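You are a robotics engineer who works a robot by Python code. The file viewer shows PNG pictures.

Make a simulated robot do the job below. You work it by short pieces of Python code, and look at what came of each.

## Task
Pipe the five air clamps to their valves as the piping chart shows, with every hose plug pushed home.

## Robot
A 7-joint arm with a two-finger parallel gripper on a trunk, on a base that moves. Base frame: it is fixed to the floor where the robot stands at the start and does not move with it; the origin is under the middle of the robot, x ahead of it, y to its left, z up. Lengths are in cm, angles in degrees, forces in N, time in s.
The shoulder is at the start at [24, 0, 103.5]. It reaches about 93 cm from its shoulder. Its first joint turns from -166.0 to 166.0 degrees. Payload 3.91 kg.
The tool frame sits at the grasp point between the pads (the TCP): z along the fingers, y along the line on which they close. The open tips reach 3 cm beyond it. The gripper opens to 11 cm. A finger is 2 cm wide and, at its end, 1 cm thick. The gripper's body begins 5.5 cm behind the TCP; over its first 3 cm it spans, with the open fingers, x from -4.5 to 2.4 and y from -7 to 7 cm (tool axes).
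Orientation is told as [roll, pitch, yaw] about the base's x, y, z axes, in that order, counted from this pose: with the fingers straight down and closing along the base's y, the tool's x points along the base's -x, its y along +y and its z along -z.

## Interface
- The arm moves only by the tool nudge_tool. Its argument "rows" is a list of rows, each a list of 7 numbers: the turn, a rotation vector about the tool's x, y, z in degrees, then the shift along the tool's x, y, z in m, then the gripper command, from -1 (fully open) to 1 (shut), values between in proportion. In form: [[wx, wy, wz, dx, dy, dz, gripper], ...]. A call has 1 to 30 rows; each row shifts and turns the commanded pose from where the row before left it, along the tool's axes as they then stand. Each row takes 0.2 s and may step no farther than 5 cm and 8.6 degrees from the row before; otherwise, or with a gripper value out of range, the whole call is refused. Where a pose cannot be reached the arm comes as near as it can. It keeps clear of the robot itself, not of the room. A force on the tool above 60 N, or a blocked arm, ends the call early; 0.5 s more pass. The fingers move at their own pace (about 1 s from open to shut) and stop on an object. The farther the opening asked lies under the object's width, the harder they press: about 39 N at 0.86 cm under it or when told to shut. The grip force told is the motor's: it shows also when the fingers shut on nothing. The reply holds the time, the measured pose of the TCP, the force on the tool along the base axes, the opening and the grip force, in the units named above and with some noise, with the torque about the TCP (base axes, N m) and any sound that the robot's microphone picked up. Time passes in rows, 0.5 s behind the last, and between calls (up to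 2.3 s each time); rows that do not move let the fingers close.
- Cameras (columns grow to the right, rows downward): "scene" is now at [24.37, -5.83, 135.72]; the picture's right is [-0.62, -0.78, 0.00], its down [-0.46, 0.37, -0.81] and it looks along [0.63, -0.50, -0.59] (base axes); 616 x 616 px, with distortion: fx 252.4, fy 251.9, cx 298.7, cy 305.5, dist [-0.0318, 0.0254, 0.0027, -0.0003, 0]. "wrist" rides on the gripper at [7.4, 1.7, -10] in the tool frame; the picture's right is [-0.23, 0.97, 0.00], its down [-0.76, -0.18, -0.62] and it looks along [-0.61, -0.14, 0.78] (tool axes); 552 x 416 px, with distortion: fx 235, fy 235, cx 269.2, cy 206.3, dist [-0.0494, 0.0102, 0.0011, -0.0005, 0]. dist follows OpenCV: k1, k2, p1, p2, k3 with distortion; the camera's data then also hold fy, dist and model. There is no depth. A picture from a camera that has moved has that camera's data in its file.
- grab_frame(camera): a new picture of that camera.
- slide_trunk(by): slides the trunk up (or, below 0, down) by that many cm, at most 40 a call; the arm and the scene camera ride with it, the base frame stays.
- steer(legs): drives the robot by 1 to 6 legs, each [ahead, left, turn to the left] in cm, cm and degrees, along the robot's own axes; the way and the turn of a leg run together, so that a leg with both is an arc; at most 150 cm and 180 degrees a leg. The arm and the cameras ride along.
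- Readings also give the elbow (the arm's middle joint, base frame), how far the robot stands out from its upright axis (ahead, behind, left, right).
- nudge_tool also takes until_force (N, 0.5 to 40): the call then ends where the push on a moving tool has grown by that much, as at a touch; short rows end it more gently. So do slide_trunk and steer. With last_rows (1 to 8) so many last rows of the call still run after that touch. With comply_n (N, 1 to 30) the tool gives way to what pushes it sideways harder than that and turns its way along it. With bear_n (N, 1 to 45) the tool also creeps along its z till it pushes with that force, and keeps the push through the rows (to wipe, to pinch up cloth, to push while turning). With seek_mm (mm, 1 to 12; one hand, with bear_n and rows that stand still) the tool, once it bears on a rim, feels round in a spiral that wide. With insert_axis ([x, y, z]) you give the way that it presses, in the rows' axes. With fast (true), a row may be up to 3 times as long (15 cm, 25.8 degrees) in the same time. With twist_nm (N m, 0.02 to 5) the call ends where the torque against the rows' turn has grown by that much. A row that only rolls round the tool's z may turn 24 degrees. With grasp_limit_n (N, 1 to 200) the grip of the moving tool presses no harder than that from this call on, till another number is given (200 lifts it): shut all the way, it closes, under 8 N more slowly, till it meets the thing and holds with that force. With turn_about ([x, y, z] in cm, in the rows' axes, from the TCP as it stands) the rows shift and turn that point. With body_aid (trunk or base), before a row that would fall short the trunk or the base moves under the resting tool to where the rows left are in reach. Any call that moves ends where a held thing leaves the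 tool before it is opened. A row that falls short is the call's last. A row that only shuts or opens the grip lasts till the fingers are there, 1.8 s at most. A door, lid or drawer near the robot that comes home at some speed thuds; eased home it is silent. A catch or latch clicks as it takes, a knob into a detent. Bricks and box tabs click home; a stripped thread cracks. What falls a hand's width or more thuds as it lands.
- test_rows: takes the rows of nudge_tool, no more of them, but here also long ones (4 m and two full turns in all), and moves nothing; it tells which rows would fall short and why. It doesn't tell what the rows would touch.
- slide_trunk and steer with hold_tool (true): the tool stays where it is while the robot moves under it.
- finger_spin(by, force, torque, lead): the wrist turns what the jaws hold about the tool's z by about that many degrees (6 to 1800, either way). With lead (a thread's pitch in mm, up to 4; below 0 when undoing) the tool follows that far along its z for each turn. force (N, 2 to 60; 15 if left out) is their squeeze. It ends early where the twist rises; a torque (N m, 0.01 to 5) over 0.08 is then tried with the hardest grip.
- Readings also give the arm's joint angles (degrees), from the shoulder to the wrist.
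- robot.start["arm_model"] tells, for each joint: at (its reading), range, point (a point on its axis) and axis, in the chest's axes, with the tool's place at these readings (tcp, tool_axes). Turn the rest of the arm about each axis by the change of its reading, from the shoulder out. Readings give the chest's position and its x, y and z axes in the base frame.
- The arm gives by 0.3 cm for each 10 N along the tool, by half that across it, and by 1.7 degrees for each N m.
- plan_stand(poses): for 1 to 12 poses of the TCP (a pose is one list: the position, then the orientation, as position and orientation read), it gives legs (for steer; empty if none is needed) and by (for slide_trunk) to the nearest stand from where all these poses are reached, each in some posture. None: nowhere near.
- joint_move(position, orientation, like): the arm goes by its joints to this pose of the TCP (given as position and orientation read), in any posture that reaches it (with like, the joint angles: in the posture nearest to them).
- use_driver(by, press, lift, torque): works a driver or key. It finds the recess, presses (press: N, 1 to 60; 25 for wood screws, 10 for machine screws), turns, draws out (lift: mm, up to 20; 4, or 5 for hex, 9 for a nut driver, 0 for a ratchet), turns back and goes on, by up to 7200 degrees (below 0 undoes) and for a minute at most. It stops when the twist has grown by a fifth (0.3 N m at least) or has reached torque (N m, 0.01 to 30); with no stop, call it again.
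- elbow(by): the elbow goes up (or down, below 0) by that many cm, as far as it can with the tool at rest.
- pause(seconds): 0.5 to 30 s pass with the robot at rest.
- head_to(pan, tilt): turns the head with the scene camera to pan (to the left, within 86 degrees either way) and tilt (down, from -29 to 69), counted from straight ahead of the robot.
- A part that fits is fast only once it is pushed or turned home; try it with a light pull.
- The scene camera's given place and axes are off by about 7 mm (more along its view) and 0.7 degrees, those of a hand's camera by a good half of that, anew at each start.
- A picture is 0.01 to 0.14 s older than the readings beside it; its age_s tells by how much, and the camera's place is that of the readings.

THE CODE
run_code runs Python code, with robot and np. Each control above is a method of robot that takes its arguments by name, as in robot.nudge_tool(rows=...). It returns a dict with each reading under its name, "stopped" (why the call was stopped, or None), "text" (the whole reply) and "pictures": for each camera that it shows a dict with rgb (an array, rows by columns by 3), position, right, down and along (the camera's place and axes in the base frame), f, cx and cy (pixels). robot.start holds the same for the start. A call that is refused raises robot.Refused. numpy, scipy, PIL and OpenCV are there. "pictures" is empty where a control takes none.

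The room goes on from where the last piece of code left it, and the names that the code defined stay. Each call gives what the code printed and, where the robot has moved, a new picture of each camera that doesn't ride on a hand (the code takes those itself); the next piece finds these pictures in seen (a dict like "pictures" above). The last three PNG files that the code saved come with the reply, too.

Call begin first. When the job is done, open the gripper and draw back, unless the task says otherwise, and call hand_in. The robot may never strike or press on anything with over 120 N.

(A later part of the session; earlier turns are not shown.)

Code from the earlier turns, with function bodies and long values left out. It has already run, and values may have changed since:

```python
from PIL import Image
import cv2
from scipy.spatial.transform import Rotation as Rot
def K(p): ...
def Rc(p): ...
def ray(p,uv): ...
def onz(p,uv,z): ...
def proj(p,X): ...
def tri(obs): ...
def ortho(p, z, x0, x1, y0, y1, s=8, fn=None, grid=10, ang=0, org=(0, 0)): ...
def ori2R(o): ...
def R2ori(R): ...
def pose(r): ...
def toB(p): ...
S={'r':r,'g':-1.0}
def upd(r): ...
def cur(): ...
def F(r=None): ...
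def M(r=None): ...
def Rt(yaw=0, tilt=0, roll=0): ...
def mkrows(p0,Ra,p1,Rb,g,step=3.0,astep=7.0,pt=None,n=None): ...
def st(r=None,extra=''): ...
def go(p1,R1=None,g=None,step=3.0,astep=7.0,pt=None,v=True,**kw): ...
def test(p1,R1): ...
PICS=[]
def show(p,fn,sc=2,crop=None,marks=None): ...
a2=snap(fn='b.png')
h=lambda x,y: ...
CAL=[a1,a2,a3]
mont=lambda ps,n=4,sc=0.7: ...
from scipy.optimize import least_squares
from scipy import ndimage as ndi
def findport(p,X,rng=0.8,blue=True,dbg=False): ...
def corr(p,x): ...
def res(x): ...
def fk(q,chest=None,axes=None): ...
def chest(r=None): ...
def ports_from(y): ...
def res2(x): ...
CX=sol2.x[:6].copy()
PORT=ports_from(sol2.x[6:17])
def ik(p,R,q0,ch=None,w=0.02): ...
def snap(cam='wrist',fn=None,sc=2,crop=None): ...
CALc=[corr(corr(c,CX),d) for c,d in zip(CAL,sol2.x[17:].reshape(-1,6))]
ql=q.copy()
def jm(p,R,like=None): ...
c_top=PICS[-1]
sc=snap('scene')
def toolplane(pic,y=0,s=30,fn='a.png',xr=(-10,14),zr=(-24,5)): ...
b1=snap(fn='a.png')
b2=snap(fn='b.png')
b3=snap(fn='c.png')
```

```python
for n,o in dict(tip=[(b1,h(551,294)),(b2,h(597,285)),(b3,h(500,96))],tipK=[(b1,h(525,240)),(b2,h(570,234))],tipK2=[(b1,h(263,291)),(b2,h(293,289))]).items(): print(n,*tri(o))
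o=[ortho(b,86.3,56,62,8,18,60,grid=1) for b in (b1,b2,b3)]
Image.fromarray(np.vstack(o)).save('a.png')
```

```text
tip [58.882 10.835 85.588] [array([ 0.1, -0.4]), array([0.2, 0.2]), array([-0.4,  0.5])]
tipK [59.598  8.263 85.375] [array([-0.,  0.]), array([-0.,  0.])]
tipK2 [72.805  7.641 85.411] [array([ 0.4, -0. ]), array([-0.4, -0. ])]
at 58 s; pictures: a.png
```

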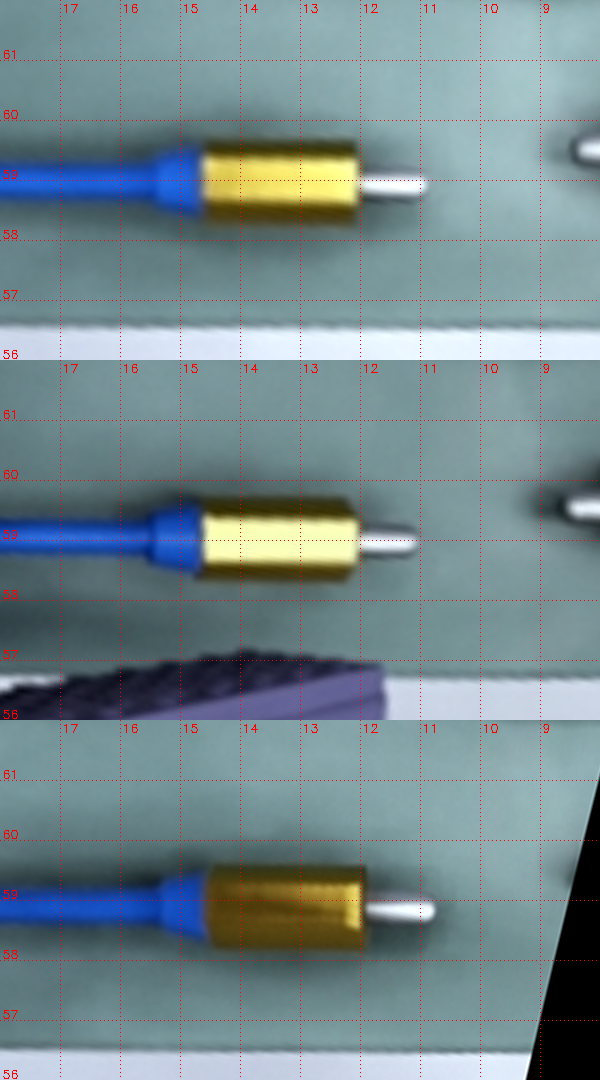

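```python
go([59,17,98],Rt(90,-20))
upd(robot.slide_trunk(by=8));st()
HL=2.6;HR=0.72;NL=1.25
def brass(im):
    f=im.astype('f4');return (np.minimum(f[...,0],f[...,1]*1.15)-f[...,2])/(f.max(2)+25)
def hexpts(Fc,t,roll=0,up=(0,0,1),L=None,R=None):
    L=L or HL;R=R or HR
    t=np.array(t,float);t/=np.linalg.norm(t);e1=np.cross(up,t);e1/=np.linalg.norm(e1);e2=np.cross(t,e1)
    a=np.radians(np.arange(6)*60+roll);ring=R*(np.outer(np.cos(a),e1)+np.outer(np.sin(a),e2))
    return np.vstack([Fc+ring,Fc-L*t+ring])
def sdist(poly,pts):
    hull=cv2.convexHull(poly.astype('f4'),returnPoints=False).ravel();P=poly[hull];Q=np.roll(P,-1,0);e=Q-P
    n=np.c_[e[:,1],-e[:,0]];n/=np.linalg.norm(n,axis=1,keepdims=True)+1e-9
    if ((P.mean(0)-P)*n).sum(1).mean()>0:n=-n
    return ((pts[:,None]-P[None])*n[None]).sum(2).max(1)
def contour(p,uv,th=0.17,R=45):
    B=brass(p['rgb']);x0,y0=max(0,int(uv[0])-R),max(0,int(uv[1])-R);sub=B[y0:int(uv[1])+R,x0:int(uv[0])+R]
    up=cv2.resize(sub,None,fx=4,fy=4,interpolation=cv2.INTER_CUBIC)
    m=ndi.binary_fill_holes(ndi.binary_opening(up>th,iterations=3));lab,n=ndi.label(m)
    if n==0:return None
    cs=np.array(ndi.center_of_mass(m,lab,range(1,n+1)))[:,::-1];sz=ndi.sum(m,lab,range(1,n+1))
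    d=np.linalg.norm((cs+.5)/4-.5+[x0,y0]-uv,axis=1)+1e3*(sz<400);k=d.argmin()+1
    c=max(cv2.findContours((lab==k).astype('u1'),cv2.RETR_EXTERNAL,cv2.CHAIN_APPROX_NONE)[0],key=len)[::3,0].astype(float)
    return (c+.5)/4-.5+[x0,y0]
dirv=lambda yaw,el=0:np.array([np.cos(np.radians(yaw))*np.cos(np.radians(el)),np.sin(np.radians(yaw))*np.cos(np.radians(el)),np.sin(np.radians(el))])
def fitplug(pics,C,yaw,z=None,dims=False,fn=None,el=False):
    # C: centre of hexagon, yaw: tip direction
    cs=[contour(p,proj(p,C)) for p in pics]
    z0=C[2] if z is None else z
    def pts(x): t=dirv(x[3],x[8]);return hexpts(x[:3]+t*x[5]/2,t,x[4],L=x[5],R=x[6])
    def f(x):
        r=[(sdist(proj(p,pts(x)),c)-x[7])*0.5 for p,c in zip(pics,cs)]
        return np.r_[np.concatenate(r),(x[2]-z0)/(0.003 if z is not None else 1),x[4]/8,(x[5]-HL)/(1 if dims else .002),(x[6]-HR)/(1 if dims else .002),x[7]/.5,x[8]/(4 if el else .01)]
    C0=onz(pics[0],cs[0].mean(0),z0)
    s=least_squares(f,np.r_[C0,yaw,0,HL,HR,0,0],loss='soft_l1',f_scale=.5,x_scale=[.1,.1,.1,2,5,.1,.05,.3,2])
    x=s.x;rms=2*np.sqrt(np.mean(s.fun[:-6]**2))
    if fn:
        os_=[]
        for p,c in zip(pics,cs):
            u=proj(p,x[:3]).astype(int);cr=(min(max(0,u[0]-50),452),min(max(0,u[1]-50),316));cr=cr+(cr[0]+100,cr[1]+100)
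            o=show(p,None,5,cr,np.vstack([proj(p,pts(x)),proj(p,x[:3]+dirv(x[3],x[8])*(x[5]/2+NL))]))
            for q in c:cv2.circle(o,(int((q[0]-cr[0]+.5)*5),int((q[1]-cr[1]+.5)*5)),0,(255,0,0),-1)
            os_.append(o)
        Image.fromarray(np.hstack(os_)).save(fn)
    return x,rms
print(fitplug([b1,b2,b3],np.array([58.9,13.3,85.6]),-90,dims=True,fn='a.png'))
for b in (b1,b2,b3):print(fitplug([b],np.array([58.9,13.3,85.6]),-90,z=85.6))
```

```text
p [58.89 17.09 98.11] z [ 0.006 -0.34  -0.94 ] y [-1.     0.004 -0.008] F [ 0.4 -0.8  0.6] w 6.59 0.2 J [ -70   92   68  129 -115  -88 -152] elb [ 39.  53. 107.] stop: None err [-0.11  0.09  0.11] 0.53
p [ 58.99  17.1  106.07] z [ 0.003 -0.34  -0.94 ] y [-1.     0.005 -0.005] F [ 0.6 -0.1  0.5] w 6.59 0.1 J [ -70   91   68  129 -114  -88 -152] elb [ 40.  53. 115.] stop: None 
(array([ 58.949,  13.282,  85.703, -90.705,   0.498,   2.519,   0.734,  -0.383,   0.   ]), np.float64(0.6808138735584188))
(array([ 58.998,  13.3  ,  85.6  , -90.444,  -0.392,   2.6  ,   0.72 ,  -0.247,  -0.   ]), np.float64(0.18754762165088143))
(array([ 58.994,  13.186,  85.6  , -90.672,  -0.149,   2.6  ,   0.72 ,  -0.653,   0.   ]), np.float64(0.7559662860224317))
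(array([ 58.923,  13.318,  85.6  , -90.581,   2.498,   2.6  ,   0.72 ,  -0.196,  -0.   ]), np.float64(0.381737401521861))
at 61 s; pictures: scene, a.png
```

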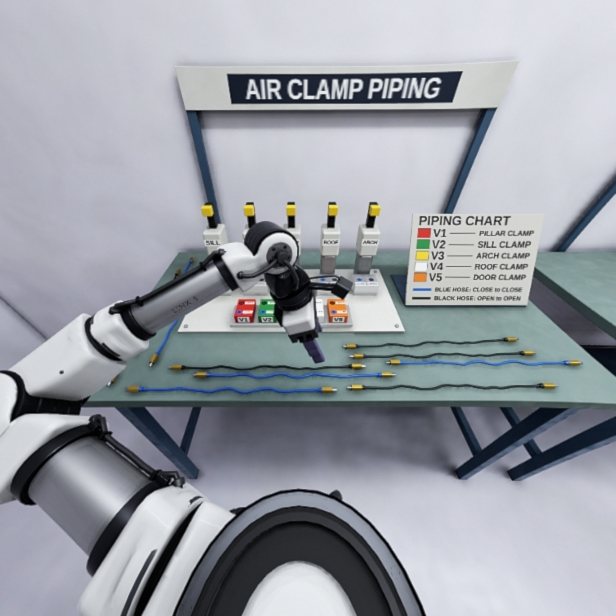

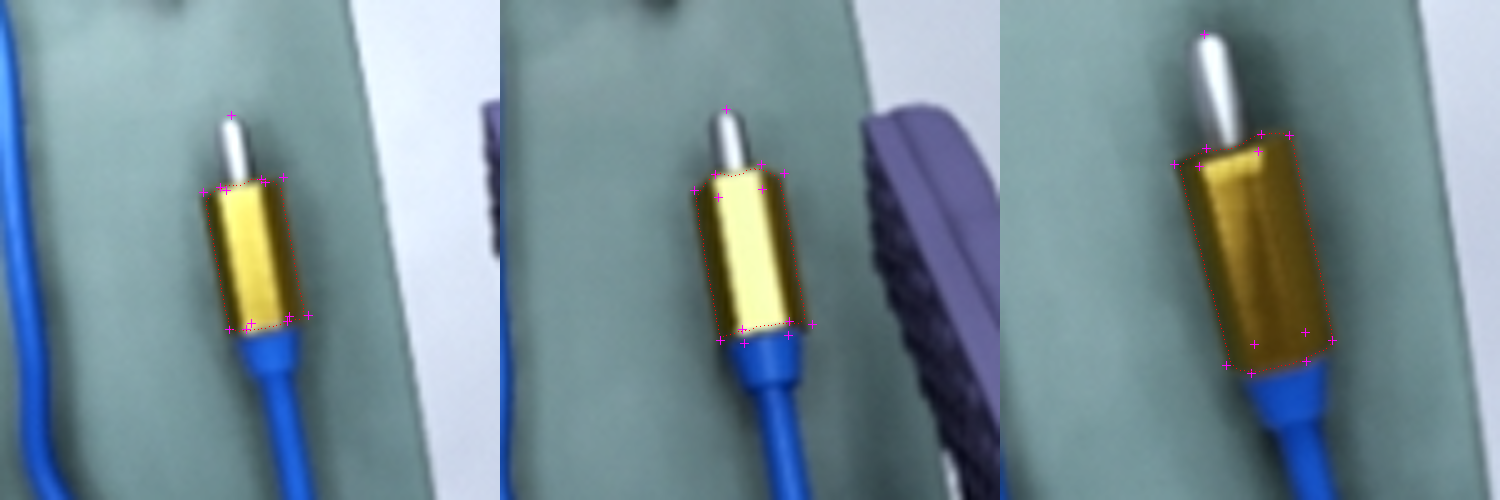

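```python
HL=2.6;HR=0.705;NL=1.2
def circ(Cc,t,r,n=12):
    e1=np.cross([0.01,0.02,1] if abs(t[2])<.9 else [1,0,0],t);e1/=np.linalg.norm(e1);e2=np.cross(t,e1);a=np.arange(n)*2*np.pi/n
    return Cc+r*(np.outer(np.cos(a),e1)+np.outer(np.sin(a),e2))
def boot(Fc,t): return np.vstack([circ(Fc-HL*t,t,.58),circ(Fc-(HL+.8)*t,t,.45)])
def nip(Fc,t): return np.vstack([circ(Fc,t,.28),circ(Fc+NL*t,t,.25)])
def fitplug(pics,C,yaw,z=None,fn=None,el=False,el0=0):
    cs=[contour(p,proj(p,C)) for p in pics]
    z0=C[2] if z is None else z
    def pts(x): t=dirv(x[3],x[6]);return hexpts(x[:3]+t*HL/2,t,x[4])
    def f(x):
        r=[(sdist(proj(p,pts(x)),c)-x[5])*0.5 for p,c in zip(pics,cs)]
        return np.r_[np.concatenate(r),(x[2]-z0)/(0.003 if z is not None else 1),x[4]/10,x[5]/.3,(x[6]-el0)/(6 if el else .01)]
    x=np.r_[onz(pics[0],cs[0].mean(0),z0),yaw,0,0,el0]
    for it in range(2):
        s=least_squares(f,x,loss='soft_l1',f_scale=.3,x_scale=[.1,.1,.1,2,5,.3,2]);x=s.x
        if it==0:
            t=dirv(x[3],x[6]);Fc=x[:3]+t*HL/2
            cs=[c[(sdist(proj(p,boot(Fc,t)),c)>.8)&(sdist(proj(p,nip(Fc,t)),c)>.8)] for p,c in zip(pics,cs)]
    rms=2*np.sqrt(np.mean(s.fun[:-4]**2))
    if fn:
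        os_=[]
        for p,c in zip(pics,cs):
            u=proj(p,x[:3]).astype(int);cr=(min(max(0,u[0]-50),452),min(max(0,u[1]-50),316));cr=cr+(cr[0]+100,cr[1]+100)
            o=show(p,None,5,cr,np.vstack([proj(p,pts(x)),proj(p,x[:3]+dirv(x[3],x[6])*(HL/2+NL))]))
            for q in c:cv2.circle(o,(int((q[0]-cr[0]+.5)*5),int((q[1]-cr[1]+.5)*5)),0,(255,0,0),-1)
            os_.append(o)
        Image.fromarray(np.hstack(os_)).save(fn)
    return x,round(rms,2)
print(fitplug([b1,b2,b3],np.array([58.9,13.3,85.6]),-90))
A_=np.array([-1.,0,3]);ANG=35;BACK=1.55
gw=lambda w:1-2*w/11.0
def pickpose(C,yaw,zA,a=None,back=None):
    a=a or ANG;back=back or BACK
    R=Rt(yaw+180,-(90-a));t=dirv(yaw);A=np.array(C,float)+t*(HL/2-back);A[2]=zA
    return A-R@A_,R
C=np.array([58.95,13.3,85.65]);yw=-90.6
p_,R_=pickpose(C,yw,88.5);print(test(p_,R_))
go(p_+[0,0,5],R_,g=gw(3.0));go(p_,R_);upd(robot.pause(seconds=.5));st()
b4=snap(fn='a.png');print(fitplug([b4],C,yw,z=85.65,fn='b.png'))
```

```text
(array([ 58.962,  13.304,  85.544, -90.561,   2.382,  -0.077,   0.   ]), np.float64(0.95))
every row is in reach
p [58.84 15.43 96.09] z [-0.005 -0.822 -0.569] y [-1.     0.008 -0.002] F [-0.5 -0.4  0.6] w 2.96 0.1 J [ -84   61   83  129 -111  -75 -132] elb [31. 51. 95.] stop: None err [-0.13 -0.01  0.05] 0.36
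p [58.85 15.37 90.98] z [-0.013 -0.819 -0.574] y [-1.     0.013  0.004] F [-0.5  0.8  0.6] w 2.96 0.0 J [ -86   57   90  127 -106  -75 -127] elb [29. 50. 93.] stop: None err [-0.12 -0.07 -0.06] 0.26
p [58.87 15.38 91.02] z [-0.013 -0.817 -0.576] y [-1.     0.013  0.004] F [-1.5  0.3 -1.1] w 2.96 0.0 J [ -86   57   90  127 -106  -75 -128] elb [29. 50. 92.] stop: None 
(array([ 58.931,  13.19 ,  85.65 , -90.336,  -0.239,  -0.054,  -0.   ]), np.float64(0.19))
at 64 s; pictures: scene, a.png, b.png
```

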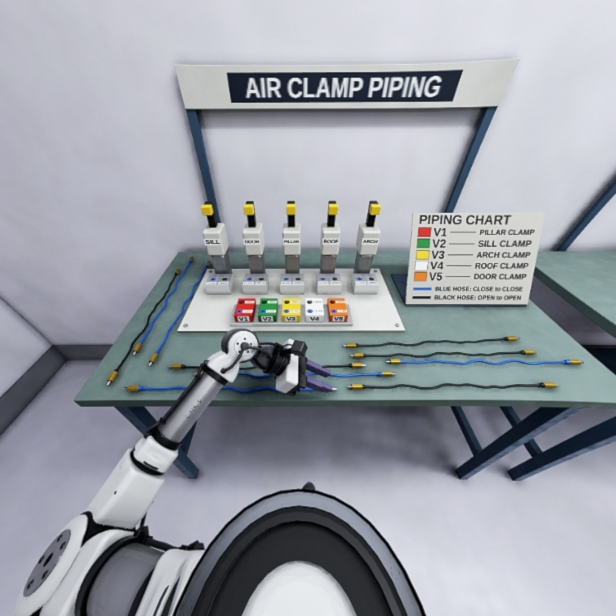

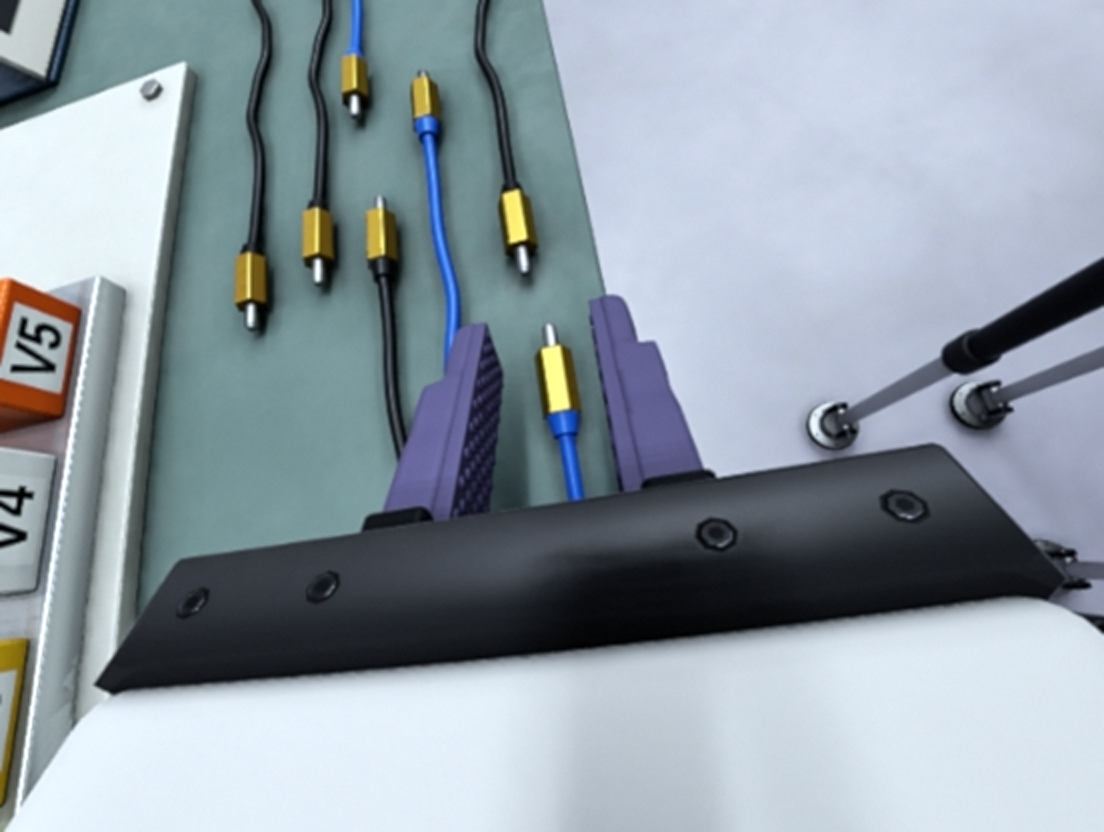

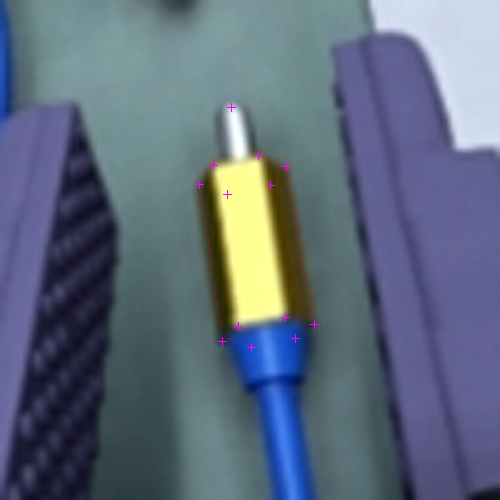

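```python
ws=[p for p in PICS if p['cam']=='wrist']
raw=[corr(c,CX) for c in CAL]+[p for p in ws if not any(p is c for c in CAL)][8:]
CT=np.mean([c['tool'][1].T@(c['position']-c['tool'][0]) for c in raw],0)
CR=Rot.from_matrix([c['tool'][1].T@Rc(c) for c in raw]).mean().as_matrix()
print(CT,len(raw),np.std([c['tool'][1].T@(c['position']-c['tool'][0]) for c in raw],0));print(CR.T)
def withpose(p,pos,R):
    q=dict(p);q['position']=pos+R@CT;q['right'],q['down'],q['along']=(R@CR).T;q['tool']=(pos,R);return q
intool=lambda p:withpose(p,np.zeros(3),np.eye(3))
upd(robot.elbow(by=15));st()
b5=snap();T=intool(b5);wd=S['r']['width']/2
cor=[[sx,sy*wd,3] for sx in(-1,1) for sy in(-1,1)]+[[1,wd+1,3],[1,-wd-1,3],[1,wd,0],[1,-wd,0]]
show(b5,'a.png',8,(200,130,350,260),proj(T,cor));
T=intool(a2);wd=5.5
cor=[[sx,sy*wd,3] for sx in(-1,1) for sy in(-1,1)]+[[1,wd+1,3],[1,-wd-1,3],[1,wd,0],[1,-wd,0]]
show(a2,'b.png',5,(140,110,420,240),proj(T,cor));
```

```text
[ 7.1    1.63  -9.935] 22 [0.078 0.101 0.064]
[[-0.232  0.973  0.002]
 [-0.757 -0.179 -0.628]
 [-0.611 -0.147  0.778]]
p [58.93 15.36 91.  ] z [-0.013 -0.817 -0.576] y [-1.     0.013  0.004] F [ 1.   0.1 -0.4] w 2.96 0.0 J [ -83   85  103  127 -128  -50 -114] elb [ 32.  55. 108.] stop: None
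at 65 s; pictures: scene, a.png, b.png
```

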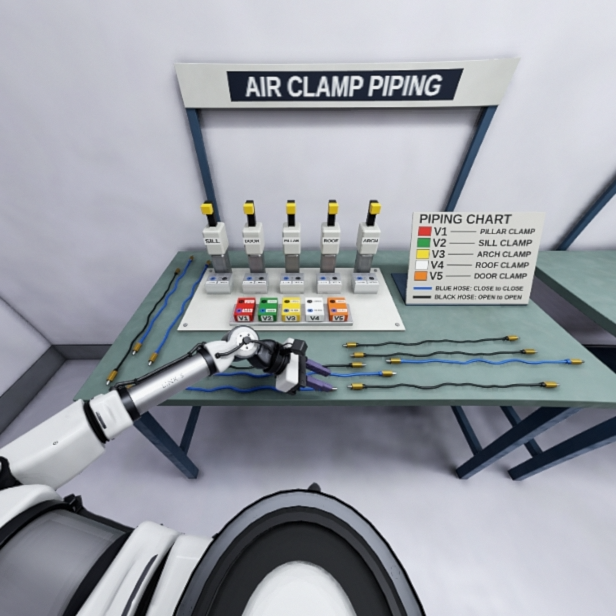

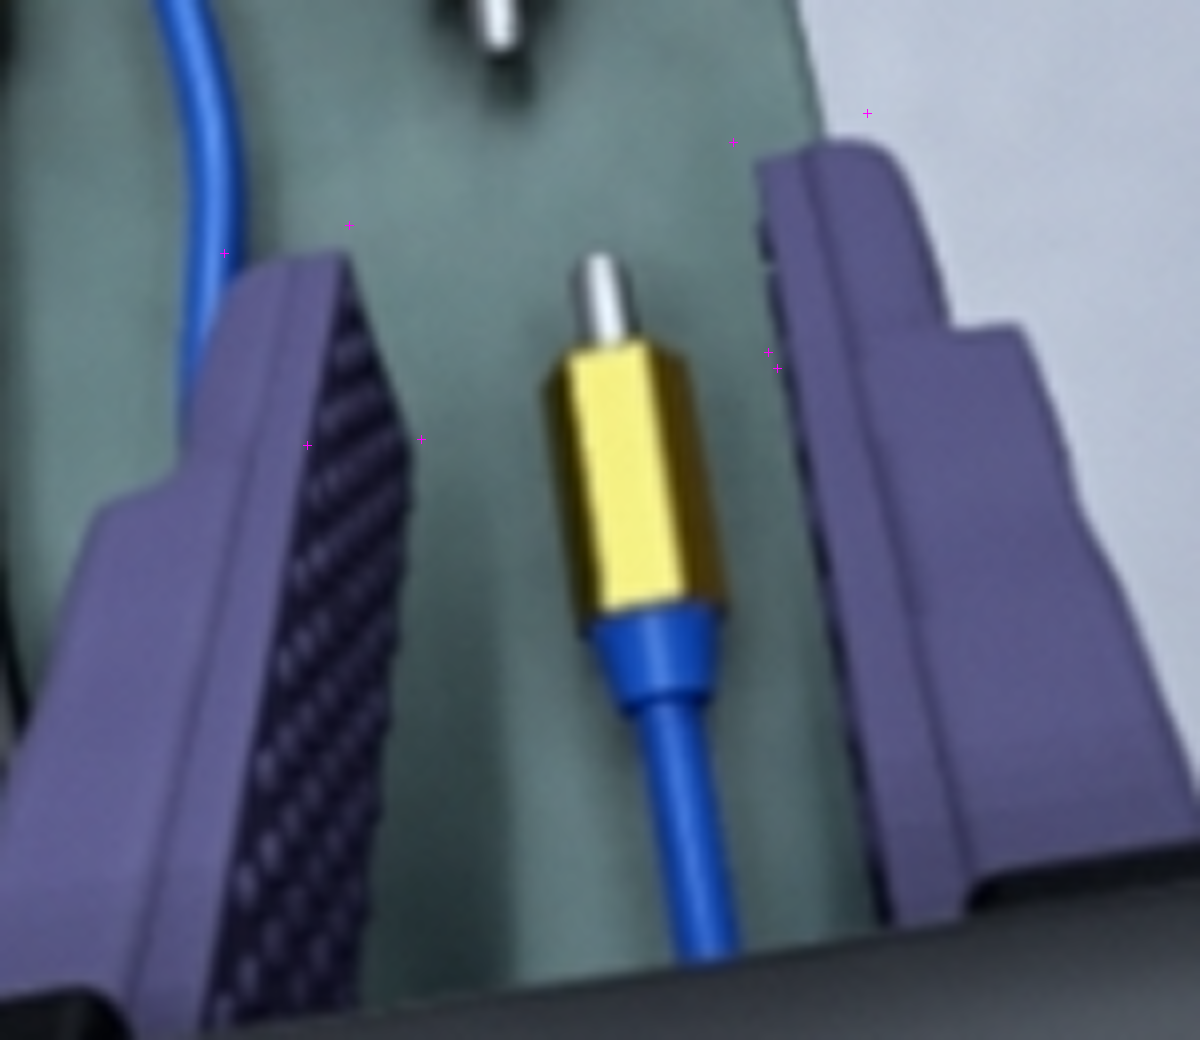

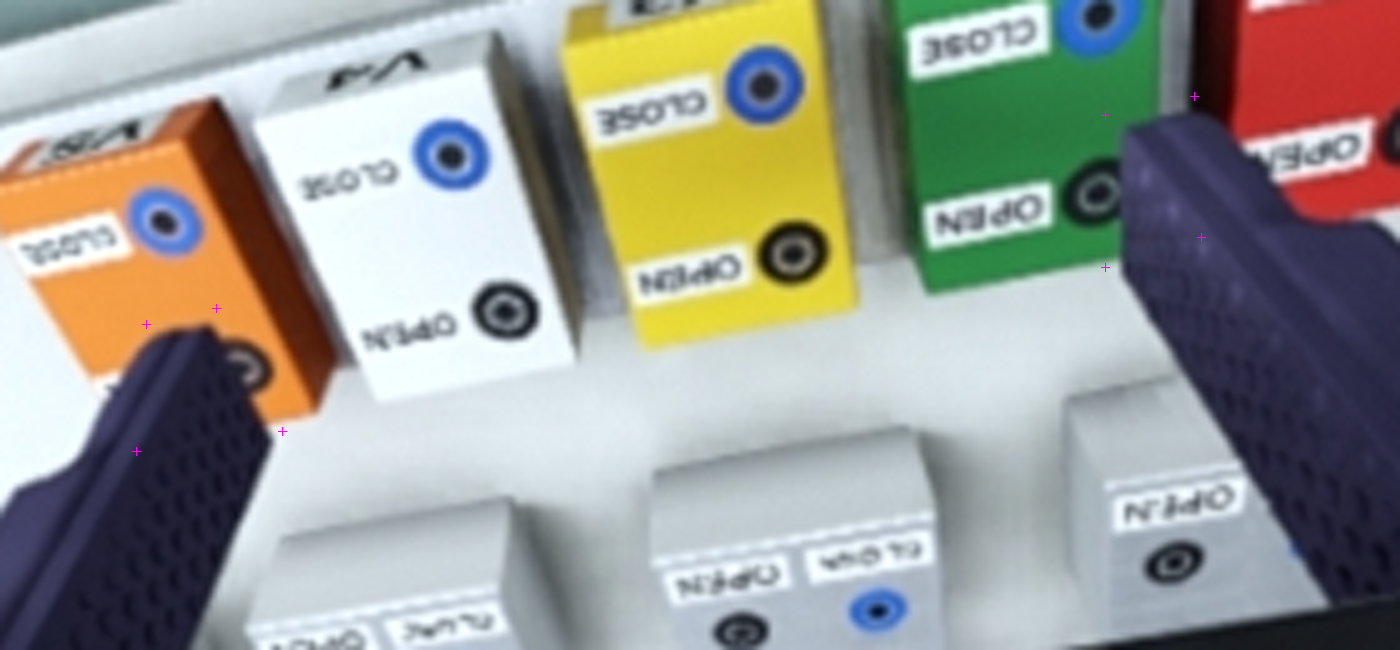

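```python
def snap(cam='wrist',fn=None,sc=2,crop=None):
    p=toB(robot.grab_frame(camera=cam)['pictures'][cam])
    if cam=='wrist':
        p=corr(p,CX);Rr=Rc(p)@CR.T;p['raw']=(p['position']-Rr@CT,Rr);p=withpose(p,*cur())
    p['tool']=cur();p['cam']=cam;PICS.append(p)
    if fn: show(p,fn,sc,crop)
    return p
def rel(d,n=1,g=None,v=True,**kw):
    if g is not None:S['g']=g
    R=cur()[1];row=[0,0,0]+[float(x) for x in R.T@np.array(d,float)/100/n]+[S['g']]
    r=upd(robot.nudge_tool(rows=[row]*n,**kw))
    if v:st(r)
    return r
b5=snap();x,rms=fitplug([b5],C,yw,z=85.65);print(x,rms)
p_,R_=pickpose(x[:3],x[3],86.0)
go(p_,R_,step=1)
b6=snap();print(fitplug([b6],C,yw,z=85.65), 'A',cur()[0]+cur()[1]@A_)
r=rel([0,0,-1.6],16,until_force=3)
print(r['text']);print('A',cur()[0]+cur()[1]@A_)
b7=snap(fn='a.png',sc=6,crop=(190,110,370,270))
```

```text
[ 58.967  13.296  85.65  -90.319  -0.837  -0.066  -0.   ] 0.19
p [59.   15.51 88.48] z [-0.007 -0.822 -0.569] y [-1.     0.006  0.004] F [0.2 0.  0.2] w 2.96 0.0 J [ -83   83  106  126 -125  -49 -112] elb [ 32.  55. 106.] stop: None err [ 0.02  0.08 -0.06] 0.38
(array([ 58.946,  13.339,  85.65 , -90.638,  -1.381,  -0.085,  -0.   ]), np.float64(0.21)) A [58.976 13.617 85.95 ]
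p [59.12 15.38 87.54] z [-0.007 -0.822 -0.569] y [-1.     0.006  0.004] F [ 0.1 -0.1  1. ] w 2.96 0.1 J [ -83   82  107  125 -124  -49 -111] elb [ 32.  55. 105.] stop: stopped in row 13: the force on the tool changed by as much as was asked; the commanded pose now lies on the row's line, as far along as the tool got 
time_s: 69.6
position: [58.22, -18.49, 87.54]
orientation: [0.4, 55.3, 57.8]
wrist_force: [0.0, -0.1, 1.0]
moment: [-0.01, 0.0, 0.0]
width: 2.96
finger_force: 0.1
joint angles: [-82.7, 81.9, 107.0, 125.3, -124.5, -48.8, -111.1]
elbow: [56.01, 29.6, 105.44]
joints allow a turn about the tool's z of: [290.0, -90.0]
trunk travel left (down, up): [-63.4, 4.9]
robot x, y, heading: [10.6, 17.12, -31.9]
stands out: [64.8, 34.0, 41.8, 34.0]
chest position: [22.46, 9.64, 111.88]
chest axes: [[0.8474, -0.531, 0.0001], [0.531, 0.8474, 0.0], [-0.0001, 0.0, 1.0]]
head pan, tilt: [0.0, 42.1]
stopped in row 13: the force on the tool changed by as much as was asked; the commanded pose now lies on the row's line, as far along as the tool got
A [59.097 13.481 85.01 ]
at 70 s; pictures: scene, a.png
```

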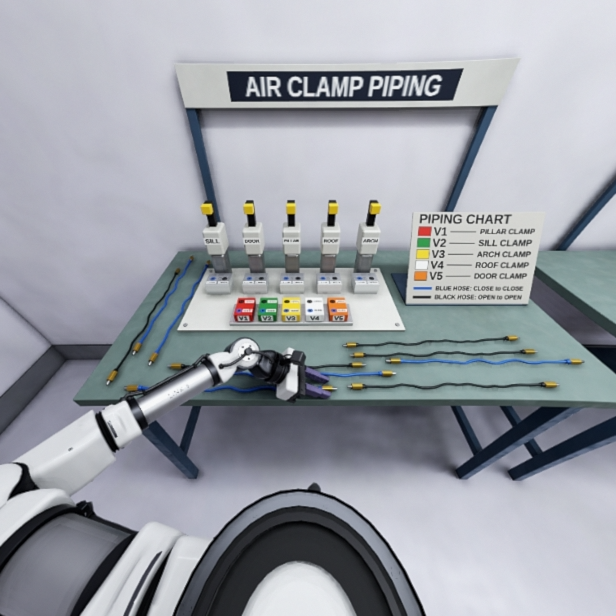

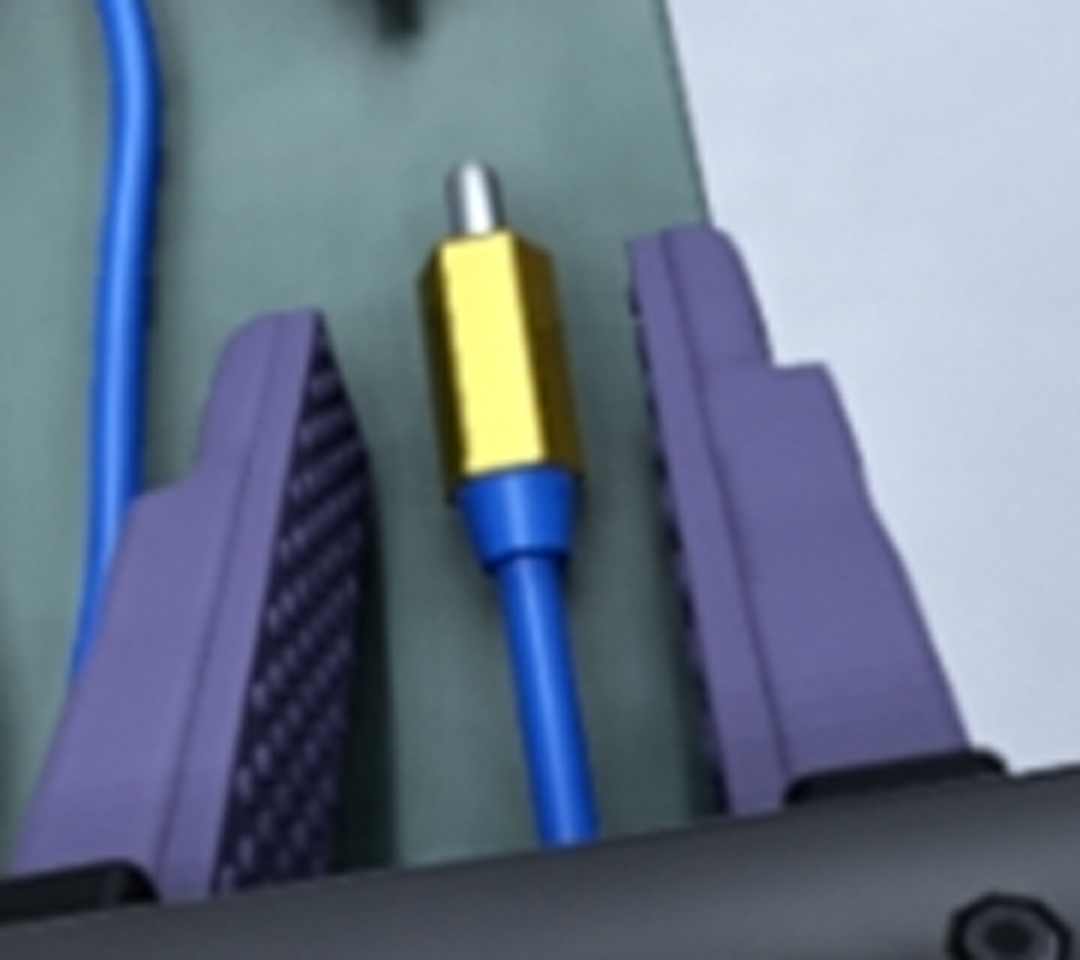

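```python
x7,rms=fitplug([b7],C,yw,z=85.61);print(x7,rms)
p_,R_=cur();t=dirv(x7[3]);print('front face in tool',R_.T@(x7[:3]+t*HL/2-p_),'t',R_.T@t)
r=rel([0,0,0],1,g=1.0);upd(robot.pause(seconds=.5));st()
b8=snap()
rel([0,0,4],4)
b9=snap()
CROP=(225,125,325,235)
Image.fromarray(np.hstack([show(b,None,5,CROP) for b in(b7,b8,b9)])).save('a.png')
```

```text
[ 59.027  13.166  85.61  -90.751  -0.202  -0.02   -0.   ] 0.2
front face in tool [0.412 0.081 3.986] t [0.569 0.007 0.822]
p [59.12 15.31 87.54] z [-0.007 -0.822 -0.569] y [-1.     0.006  0.004] F [-0.2  0.1 -0.7] w 1.31 39.1 J [ -83   82  107  125 -124  -49 -111] elb [ 32.  55. 106.] stop: None 
p [59.12 15.31 87.54] z [-0.007 -0.822 -0.569] y [-1.     0.006  0.004] F [ 0.2 -0.1  0. ] w 1.31 39.2 J [ -83   82  107  125 -124  -49 -111] elb [ 32.  55. 106.] stop: None 
p [58.98 15.32 91.68] z [-0.007 -0.822 -0.569] y [-1.     0.006  0.004] F [ 0.2  0.4 -0.1] w 1.31 38.8 J [ -83   84  102  128 -127  -50 -115] elb [ 32.  55. 108.] stop: None
at 72 s; pictures: scene, a.png
```

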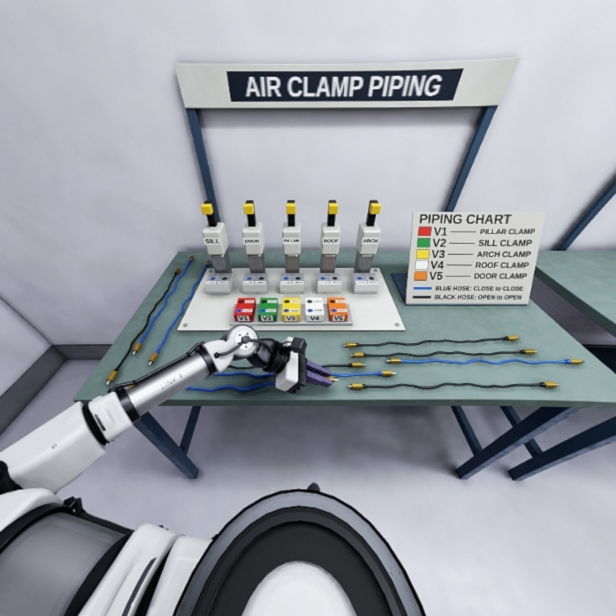

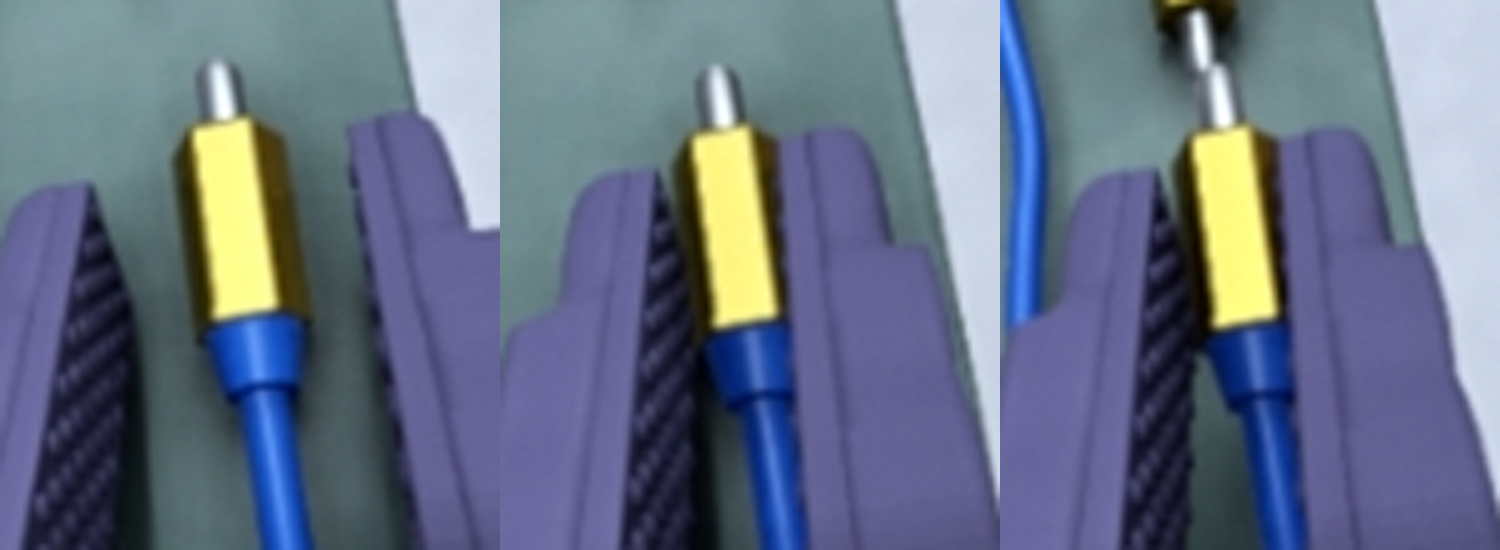

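```python
GP=np.array([-0.3,0,2.9])
def goR(p1,y1,t1,y0,t0,step=2.0,astep=6.0,g=None,**kw):
    # move grasp point GP along a line while yaw and tilt are interpolated
    p0,Ra=cur();a0=p0+Ra@GP;a1=np.array(p1,float)
    n=max(1,int(np.ceil(max(np.linalg.norm(a1-a0)/step,np.hypot(y1-y0,t1-t0)/astep))))
    if g is not None:S['g']=g
    rows=[];pp,RR=p0,Ra;E=Rot.from_matrix(Rt(y0,t0).T@Ra).as_rotvec()
    for i in range(1,n+1):
        s=i/n;Rn=Rt(y0+(y1-y0)*s,t0+(t1-t0)*s)@Rot.from_rotvec(E*(1-s)).as_matrix();pn=a0+(a1-a0)*s-Rn@GP
        rows+=mkrows(pp,RR,pn,Rn,S['g'],n=1);pp,RR=pn,Rn
    for i in range(0,n,30):
        if i==0:
            t=robot.test_rows(rows=rows[:30])['text']
            if 'every row' not in t: print('TEST:',t);return None
        r=upd(robot.nudge_tool(rows=rows[i:i+30],**kw))
        if r['stopped']:break
    st(r,'err %s'%((cur()[0]-pp).round(2)));return r
def yt():
    R=cur()[1];y=np.degrees(np.arctan2(-R[0,1],R[1,1]));z=Rot.from_euler('z',-y,degrees=True).as_matrix()@R[:,2]
    return y,np.degrees(np.arctan2(z[0],-z[2]))
def mv(p1,y1,t1,**kw):
    y0,t0=yt();y0+=360*round((S.get('yaw',y0)-y0)/360)
    r=goR(p1,y1,t1,y0,t0,**kw)
    if r is not None:S['yaw']=y1
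    return r
gp=lambda:cur()[0]+cur()[1]@GP
mv([62,20,102],90,-30)
mv([70,28,102],45,35)
sc=snap('scene','a.png',3,(100,180,420,420));b10=snap(fn='b.png')
```

```text
p [ 62.11  21.27 104.52] z [ 0.001 -0.495 -0.869] y [-1.    -0.002  0.   ] F [-0.3 -0.2 -1.6] w 1.33 38.9 J [ -80  108   83  122 -132  -67 -127] elb [ 33.  53. 123.] stop: None err [ 0.11  0.08 -0.14]
p [ 68.59  26.52 104.18] z [ 0.409  0.404 -0.818] y [-0.708  0.706 -0.006] F [ 0.2 -0.6 -0.9] w 1.33 39.1 J [ -64  109   83  129  -76  -96 -110] elb [ 42.  49. 124.] stop: None err [-0.06 -0.13 -0.02]
at 79 s; pictures: scene, a.png, b.png
```

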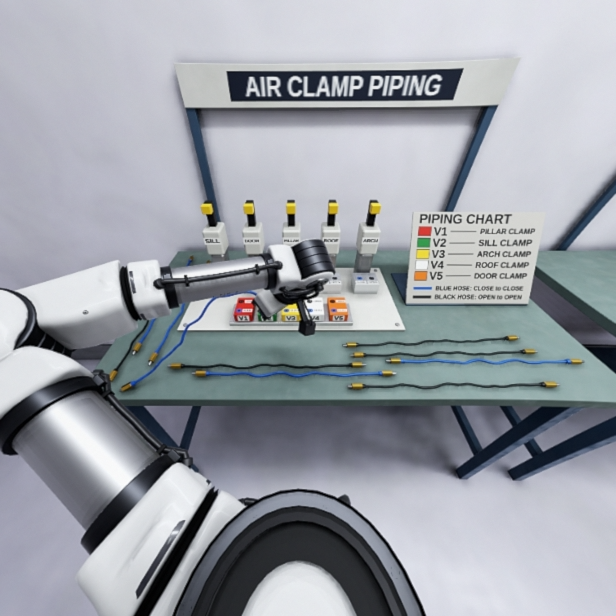

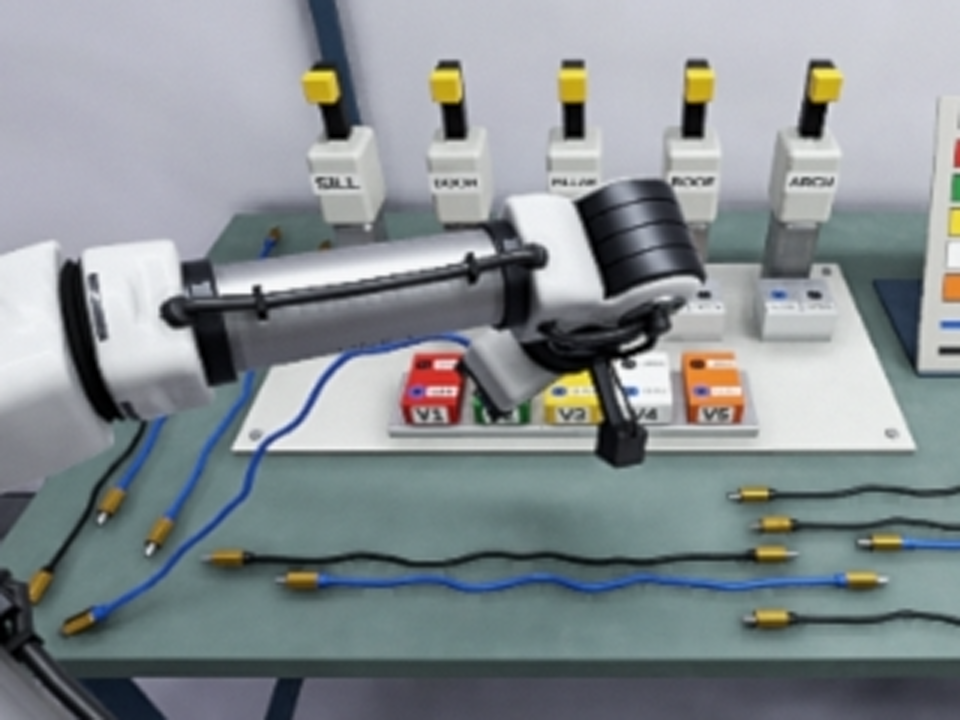

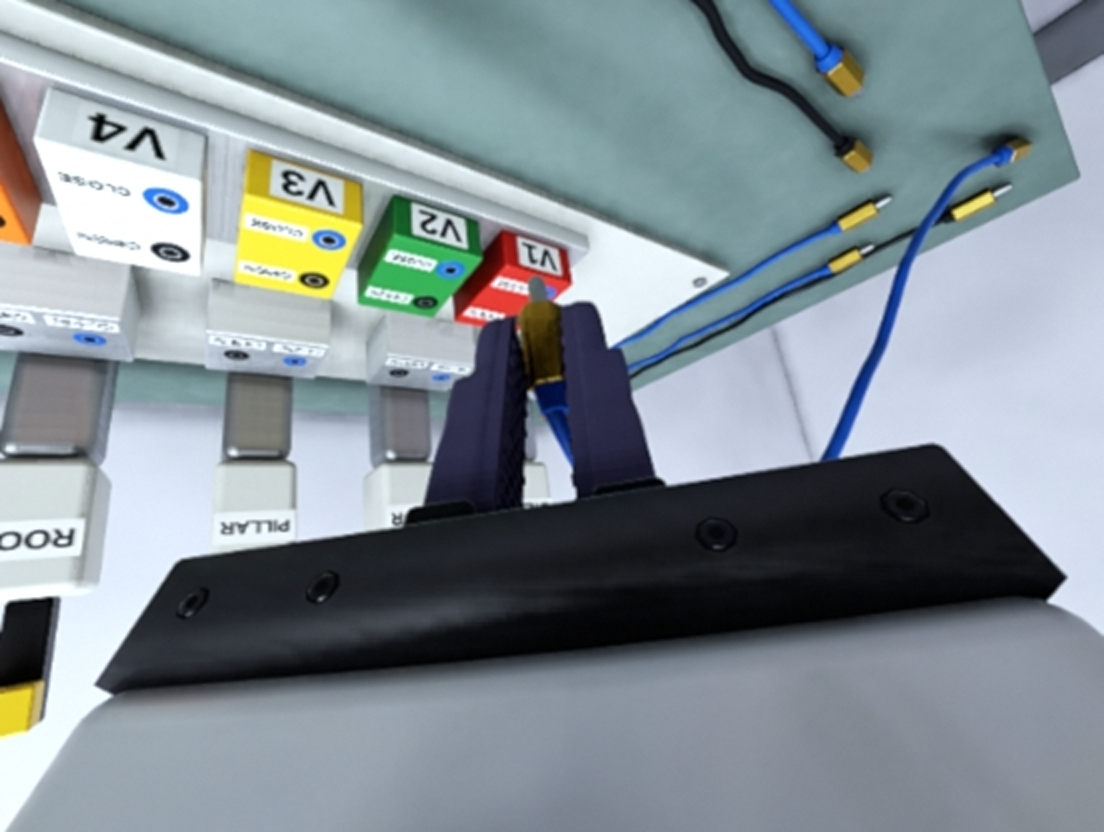

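```python
def enh(o,g=0.55): return (255*(o/255.)**g).astype('u1')
Image.fromarray(np.hstack([enh(show(b,None,7,(235,125,305,235))) for b in(b8,b9,b10)])).save('a.png')
```

```text
at 79 s; pictures: a.png
```

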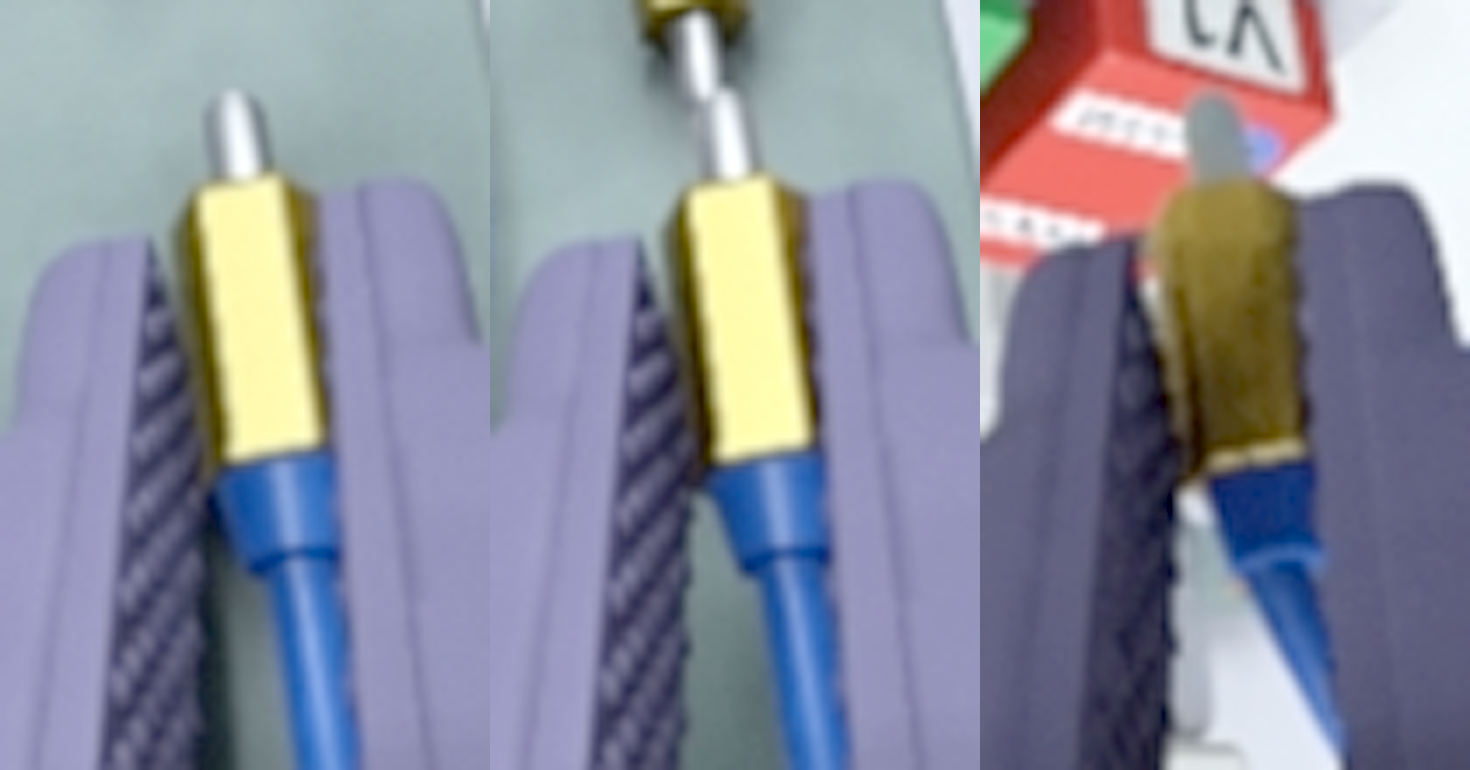

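```python
ct=corr(c_top,np.zeros(6))
for n,o in dict(head_bl=[(ct,h(607,232)),(b10,h(295,463))],head_br=[(ct,h(561,240)),(b10,h(217,463))],post_l=[(ct,h(595,170)),(b10,h(292,377))],label=[(ct,h(595,280)),(b10,h(256,526))],
   yel=[(ct,h(612,379)),(sc,(100+572/3,180+86/3))],blk=[(ct,h(603,83)),(CALc[2],h(624,256))]).items(): print(n,*tri(o))
for z in (85,86,86.2,86.5): print(z,onz(CALc[1],h(70,298),z),onz(b4,h(186,63),z))
```

```text
head_bl [101.121  24.677  98.791] [array([ 0.7, -0.4]), array([-1.1,  0.3])]
head_br [100.564  19.548  98.871] [array([-0.7,  0.2]), array([ 1.2, -0.1])]
post_l [103.24   24.685  90.322] [array([ 0., -0.]), array([-0.1,  0. ])]
label [101.332  22.296 103.621] [array([-0.4,  0.2]), array([ 0.7, -0.1])]
yel [101.853  22.5   114.075] [array([ 1.2, -0.1]), array([0.8, 0.1])]
blk [96.715 26.805 85.505] [array([ 0.5, -0.2]), array([-0.7,  0.2])]
85 [ 78.546 -13.404  85.   ] [ 79.491 -14.035  85.   ]
86 [ 78.361 -12.211  86.   ] [ 78.231 -12.139  86.   ]
86.2 [ 78.325 -11.973  86.2  ] [ 77.979 -11.759  86.2  ]
86.5 [ 78.269 -11.615  86.5  ] [ 77.601 -11.191  86.5  ]
at 79 s; pictures: none, as the robot has not moved
```

```python
def locate(pic,keys=None,th=0.78,v=True):
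    obs=[]
    for k in (keys or PORT):
        f=findport(pic,PORT[k],rng=0.5,blue=k[-1]=='b')
        if f and f[1]>th: obs.append((k,f[0],f[1]))
    p0,Ra=pic['tool']
    if 'raw' in pic:p0=(p0+pic['raw'][0])/2
    def f(x):
        q=withpose(pic,p0+x[:3],Rot.from_rotvec(np.radians(x[3:])).as_matrix()@Ra)
        return np.concatenate([(proj(q,PORT[k])-uv)/0.25 for k,uv,_ in obs]+[x[:3]/S.get('sig',0.08),x[3:]/0.12])
    s=least_squares(f,np.zeros(6),loss='soft_l1',f_scale=1.5)
    if v:print('locate',[(k,round(float(c),2)) for k,_,c in obs],'d',(p0+s.x[:3]-pic['tool'][0]).round(2),s.x[3:].round(2),'res',(s.fun[:-6]*.25).round(1))
    return p0+s.x[:3],Rot.from_rotvec(np.radians(s.x[3:])).as_matrix()@Ra
def tip_from_px(uv,nT,d):
    T=intool(b8);r_=ray(T,uv);return CT+r_*(d-nT@CT)/(nT@r_)
tT=np.array([0.569,0,0.822]);nT=np.array([-0.822,0,0.569])
TIP=tip_from_px((268.0,137.7),nT,1.93);print(TIP)
mv([88,36,101],10,35)
P=PORT['C2b']
def over(P,hgt,yaw,a=None):
    R=Rt(yaw,np.degrees(np.arctan2(tT[0],tT[2])));return P+[0,0,hgt]-R@TIP,R
p_,R_=over(P,2.0,0);go(p_+[-2,0,2],R_,step=2);go(p_,R_,step=1);upd(robot.pause(seconds=.5))
b11=snap(fn='a.png');pp,RR=locate(b11);print('tip',pp+RR@TIP-P,RR@tT)
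show(b11,'b.png',8,(210,80,330,190),[proj(intool(b11),TIP),proj(b11,P)]);
```

```text
[1.094 0.085 4.973]
p [ 86.18  35.78 103.18] z [ 0.561  0.097 -0.822] y [-0.175  0.985 -0.003] F [ 0.4 -0.   0.5] w 1.33 39.0 J [-64  99  86  97 -75 -68 -48] elb [ 43.  50. 118.] stop: None err [ 0.06  0.11 -0.02]
p [95.12 37.16 99.43] z [ 0.572  0.007 -0.82 ] y [-0.002  1.     0.007] F [ 0.3  0.2 -1. ] w 1.33 39.2 J [-52  94  88  73 -79 -61 -24] elb [ 49.  46. 114.] stop: None err [-0.02 -0.2  -0.02] 0.47
p [97.08 37.33 97.27] z [ 0.572 -0.006 -0.82 ] y [ 0.008  1.    -0.001] F [-0.7 -0.8 -0.2] w 1.33 39.0 J [-49  91  88  67 -79 -59 -20] elb [ 50.  45. 113.] stop: None err [-0.06 -0.03 -0.18] 0.51
locate [('C1b', 0.95), ('C1k', 0.92), ('C2b', 0.95), ('C2k', 0.89), ('C3b', 0.94), ('C3k', 0.93)] d [0.06 0.06 0.17] [-0.08 -0.02  0.  ] res [-0.1 -0.1  0.1  0.1  0.1 -0.1 -0.1  0.2  0.1 -0.  -0.   0. ]
tip [ 0.021 -0.001  2.016] [ 0.004 -0.003 -1.   ]
at 84 s; pictures: scene, a.png, b.png
```

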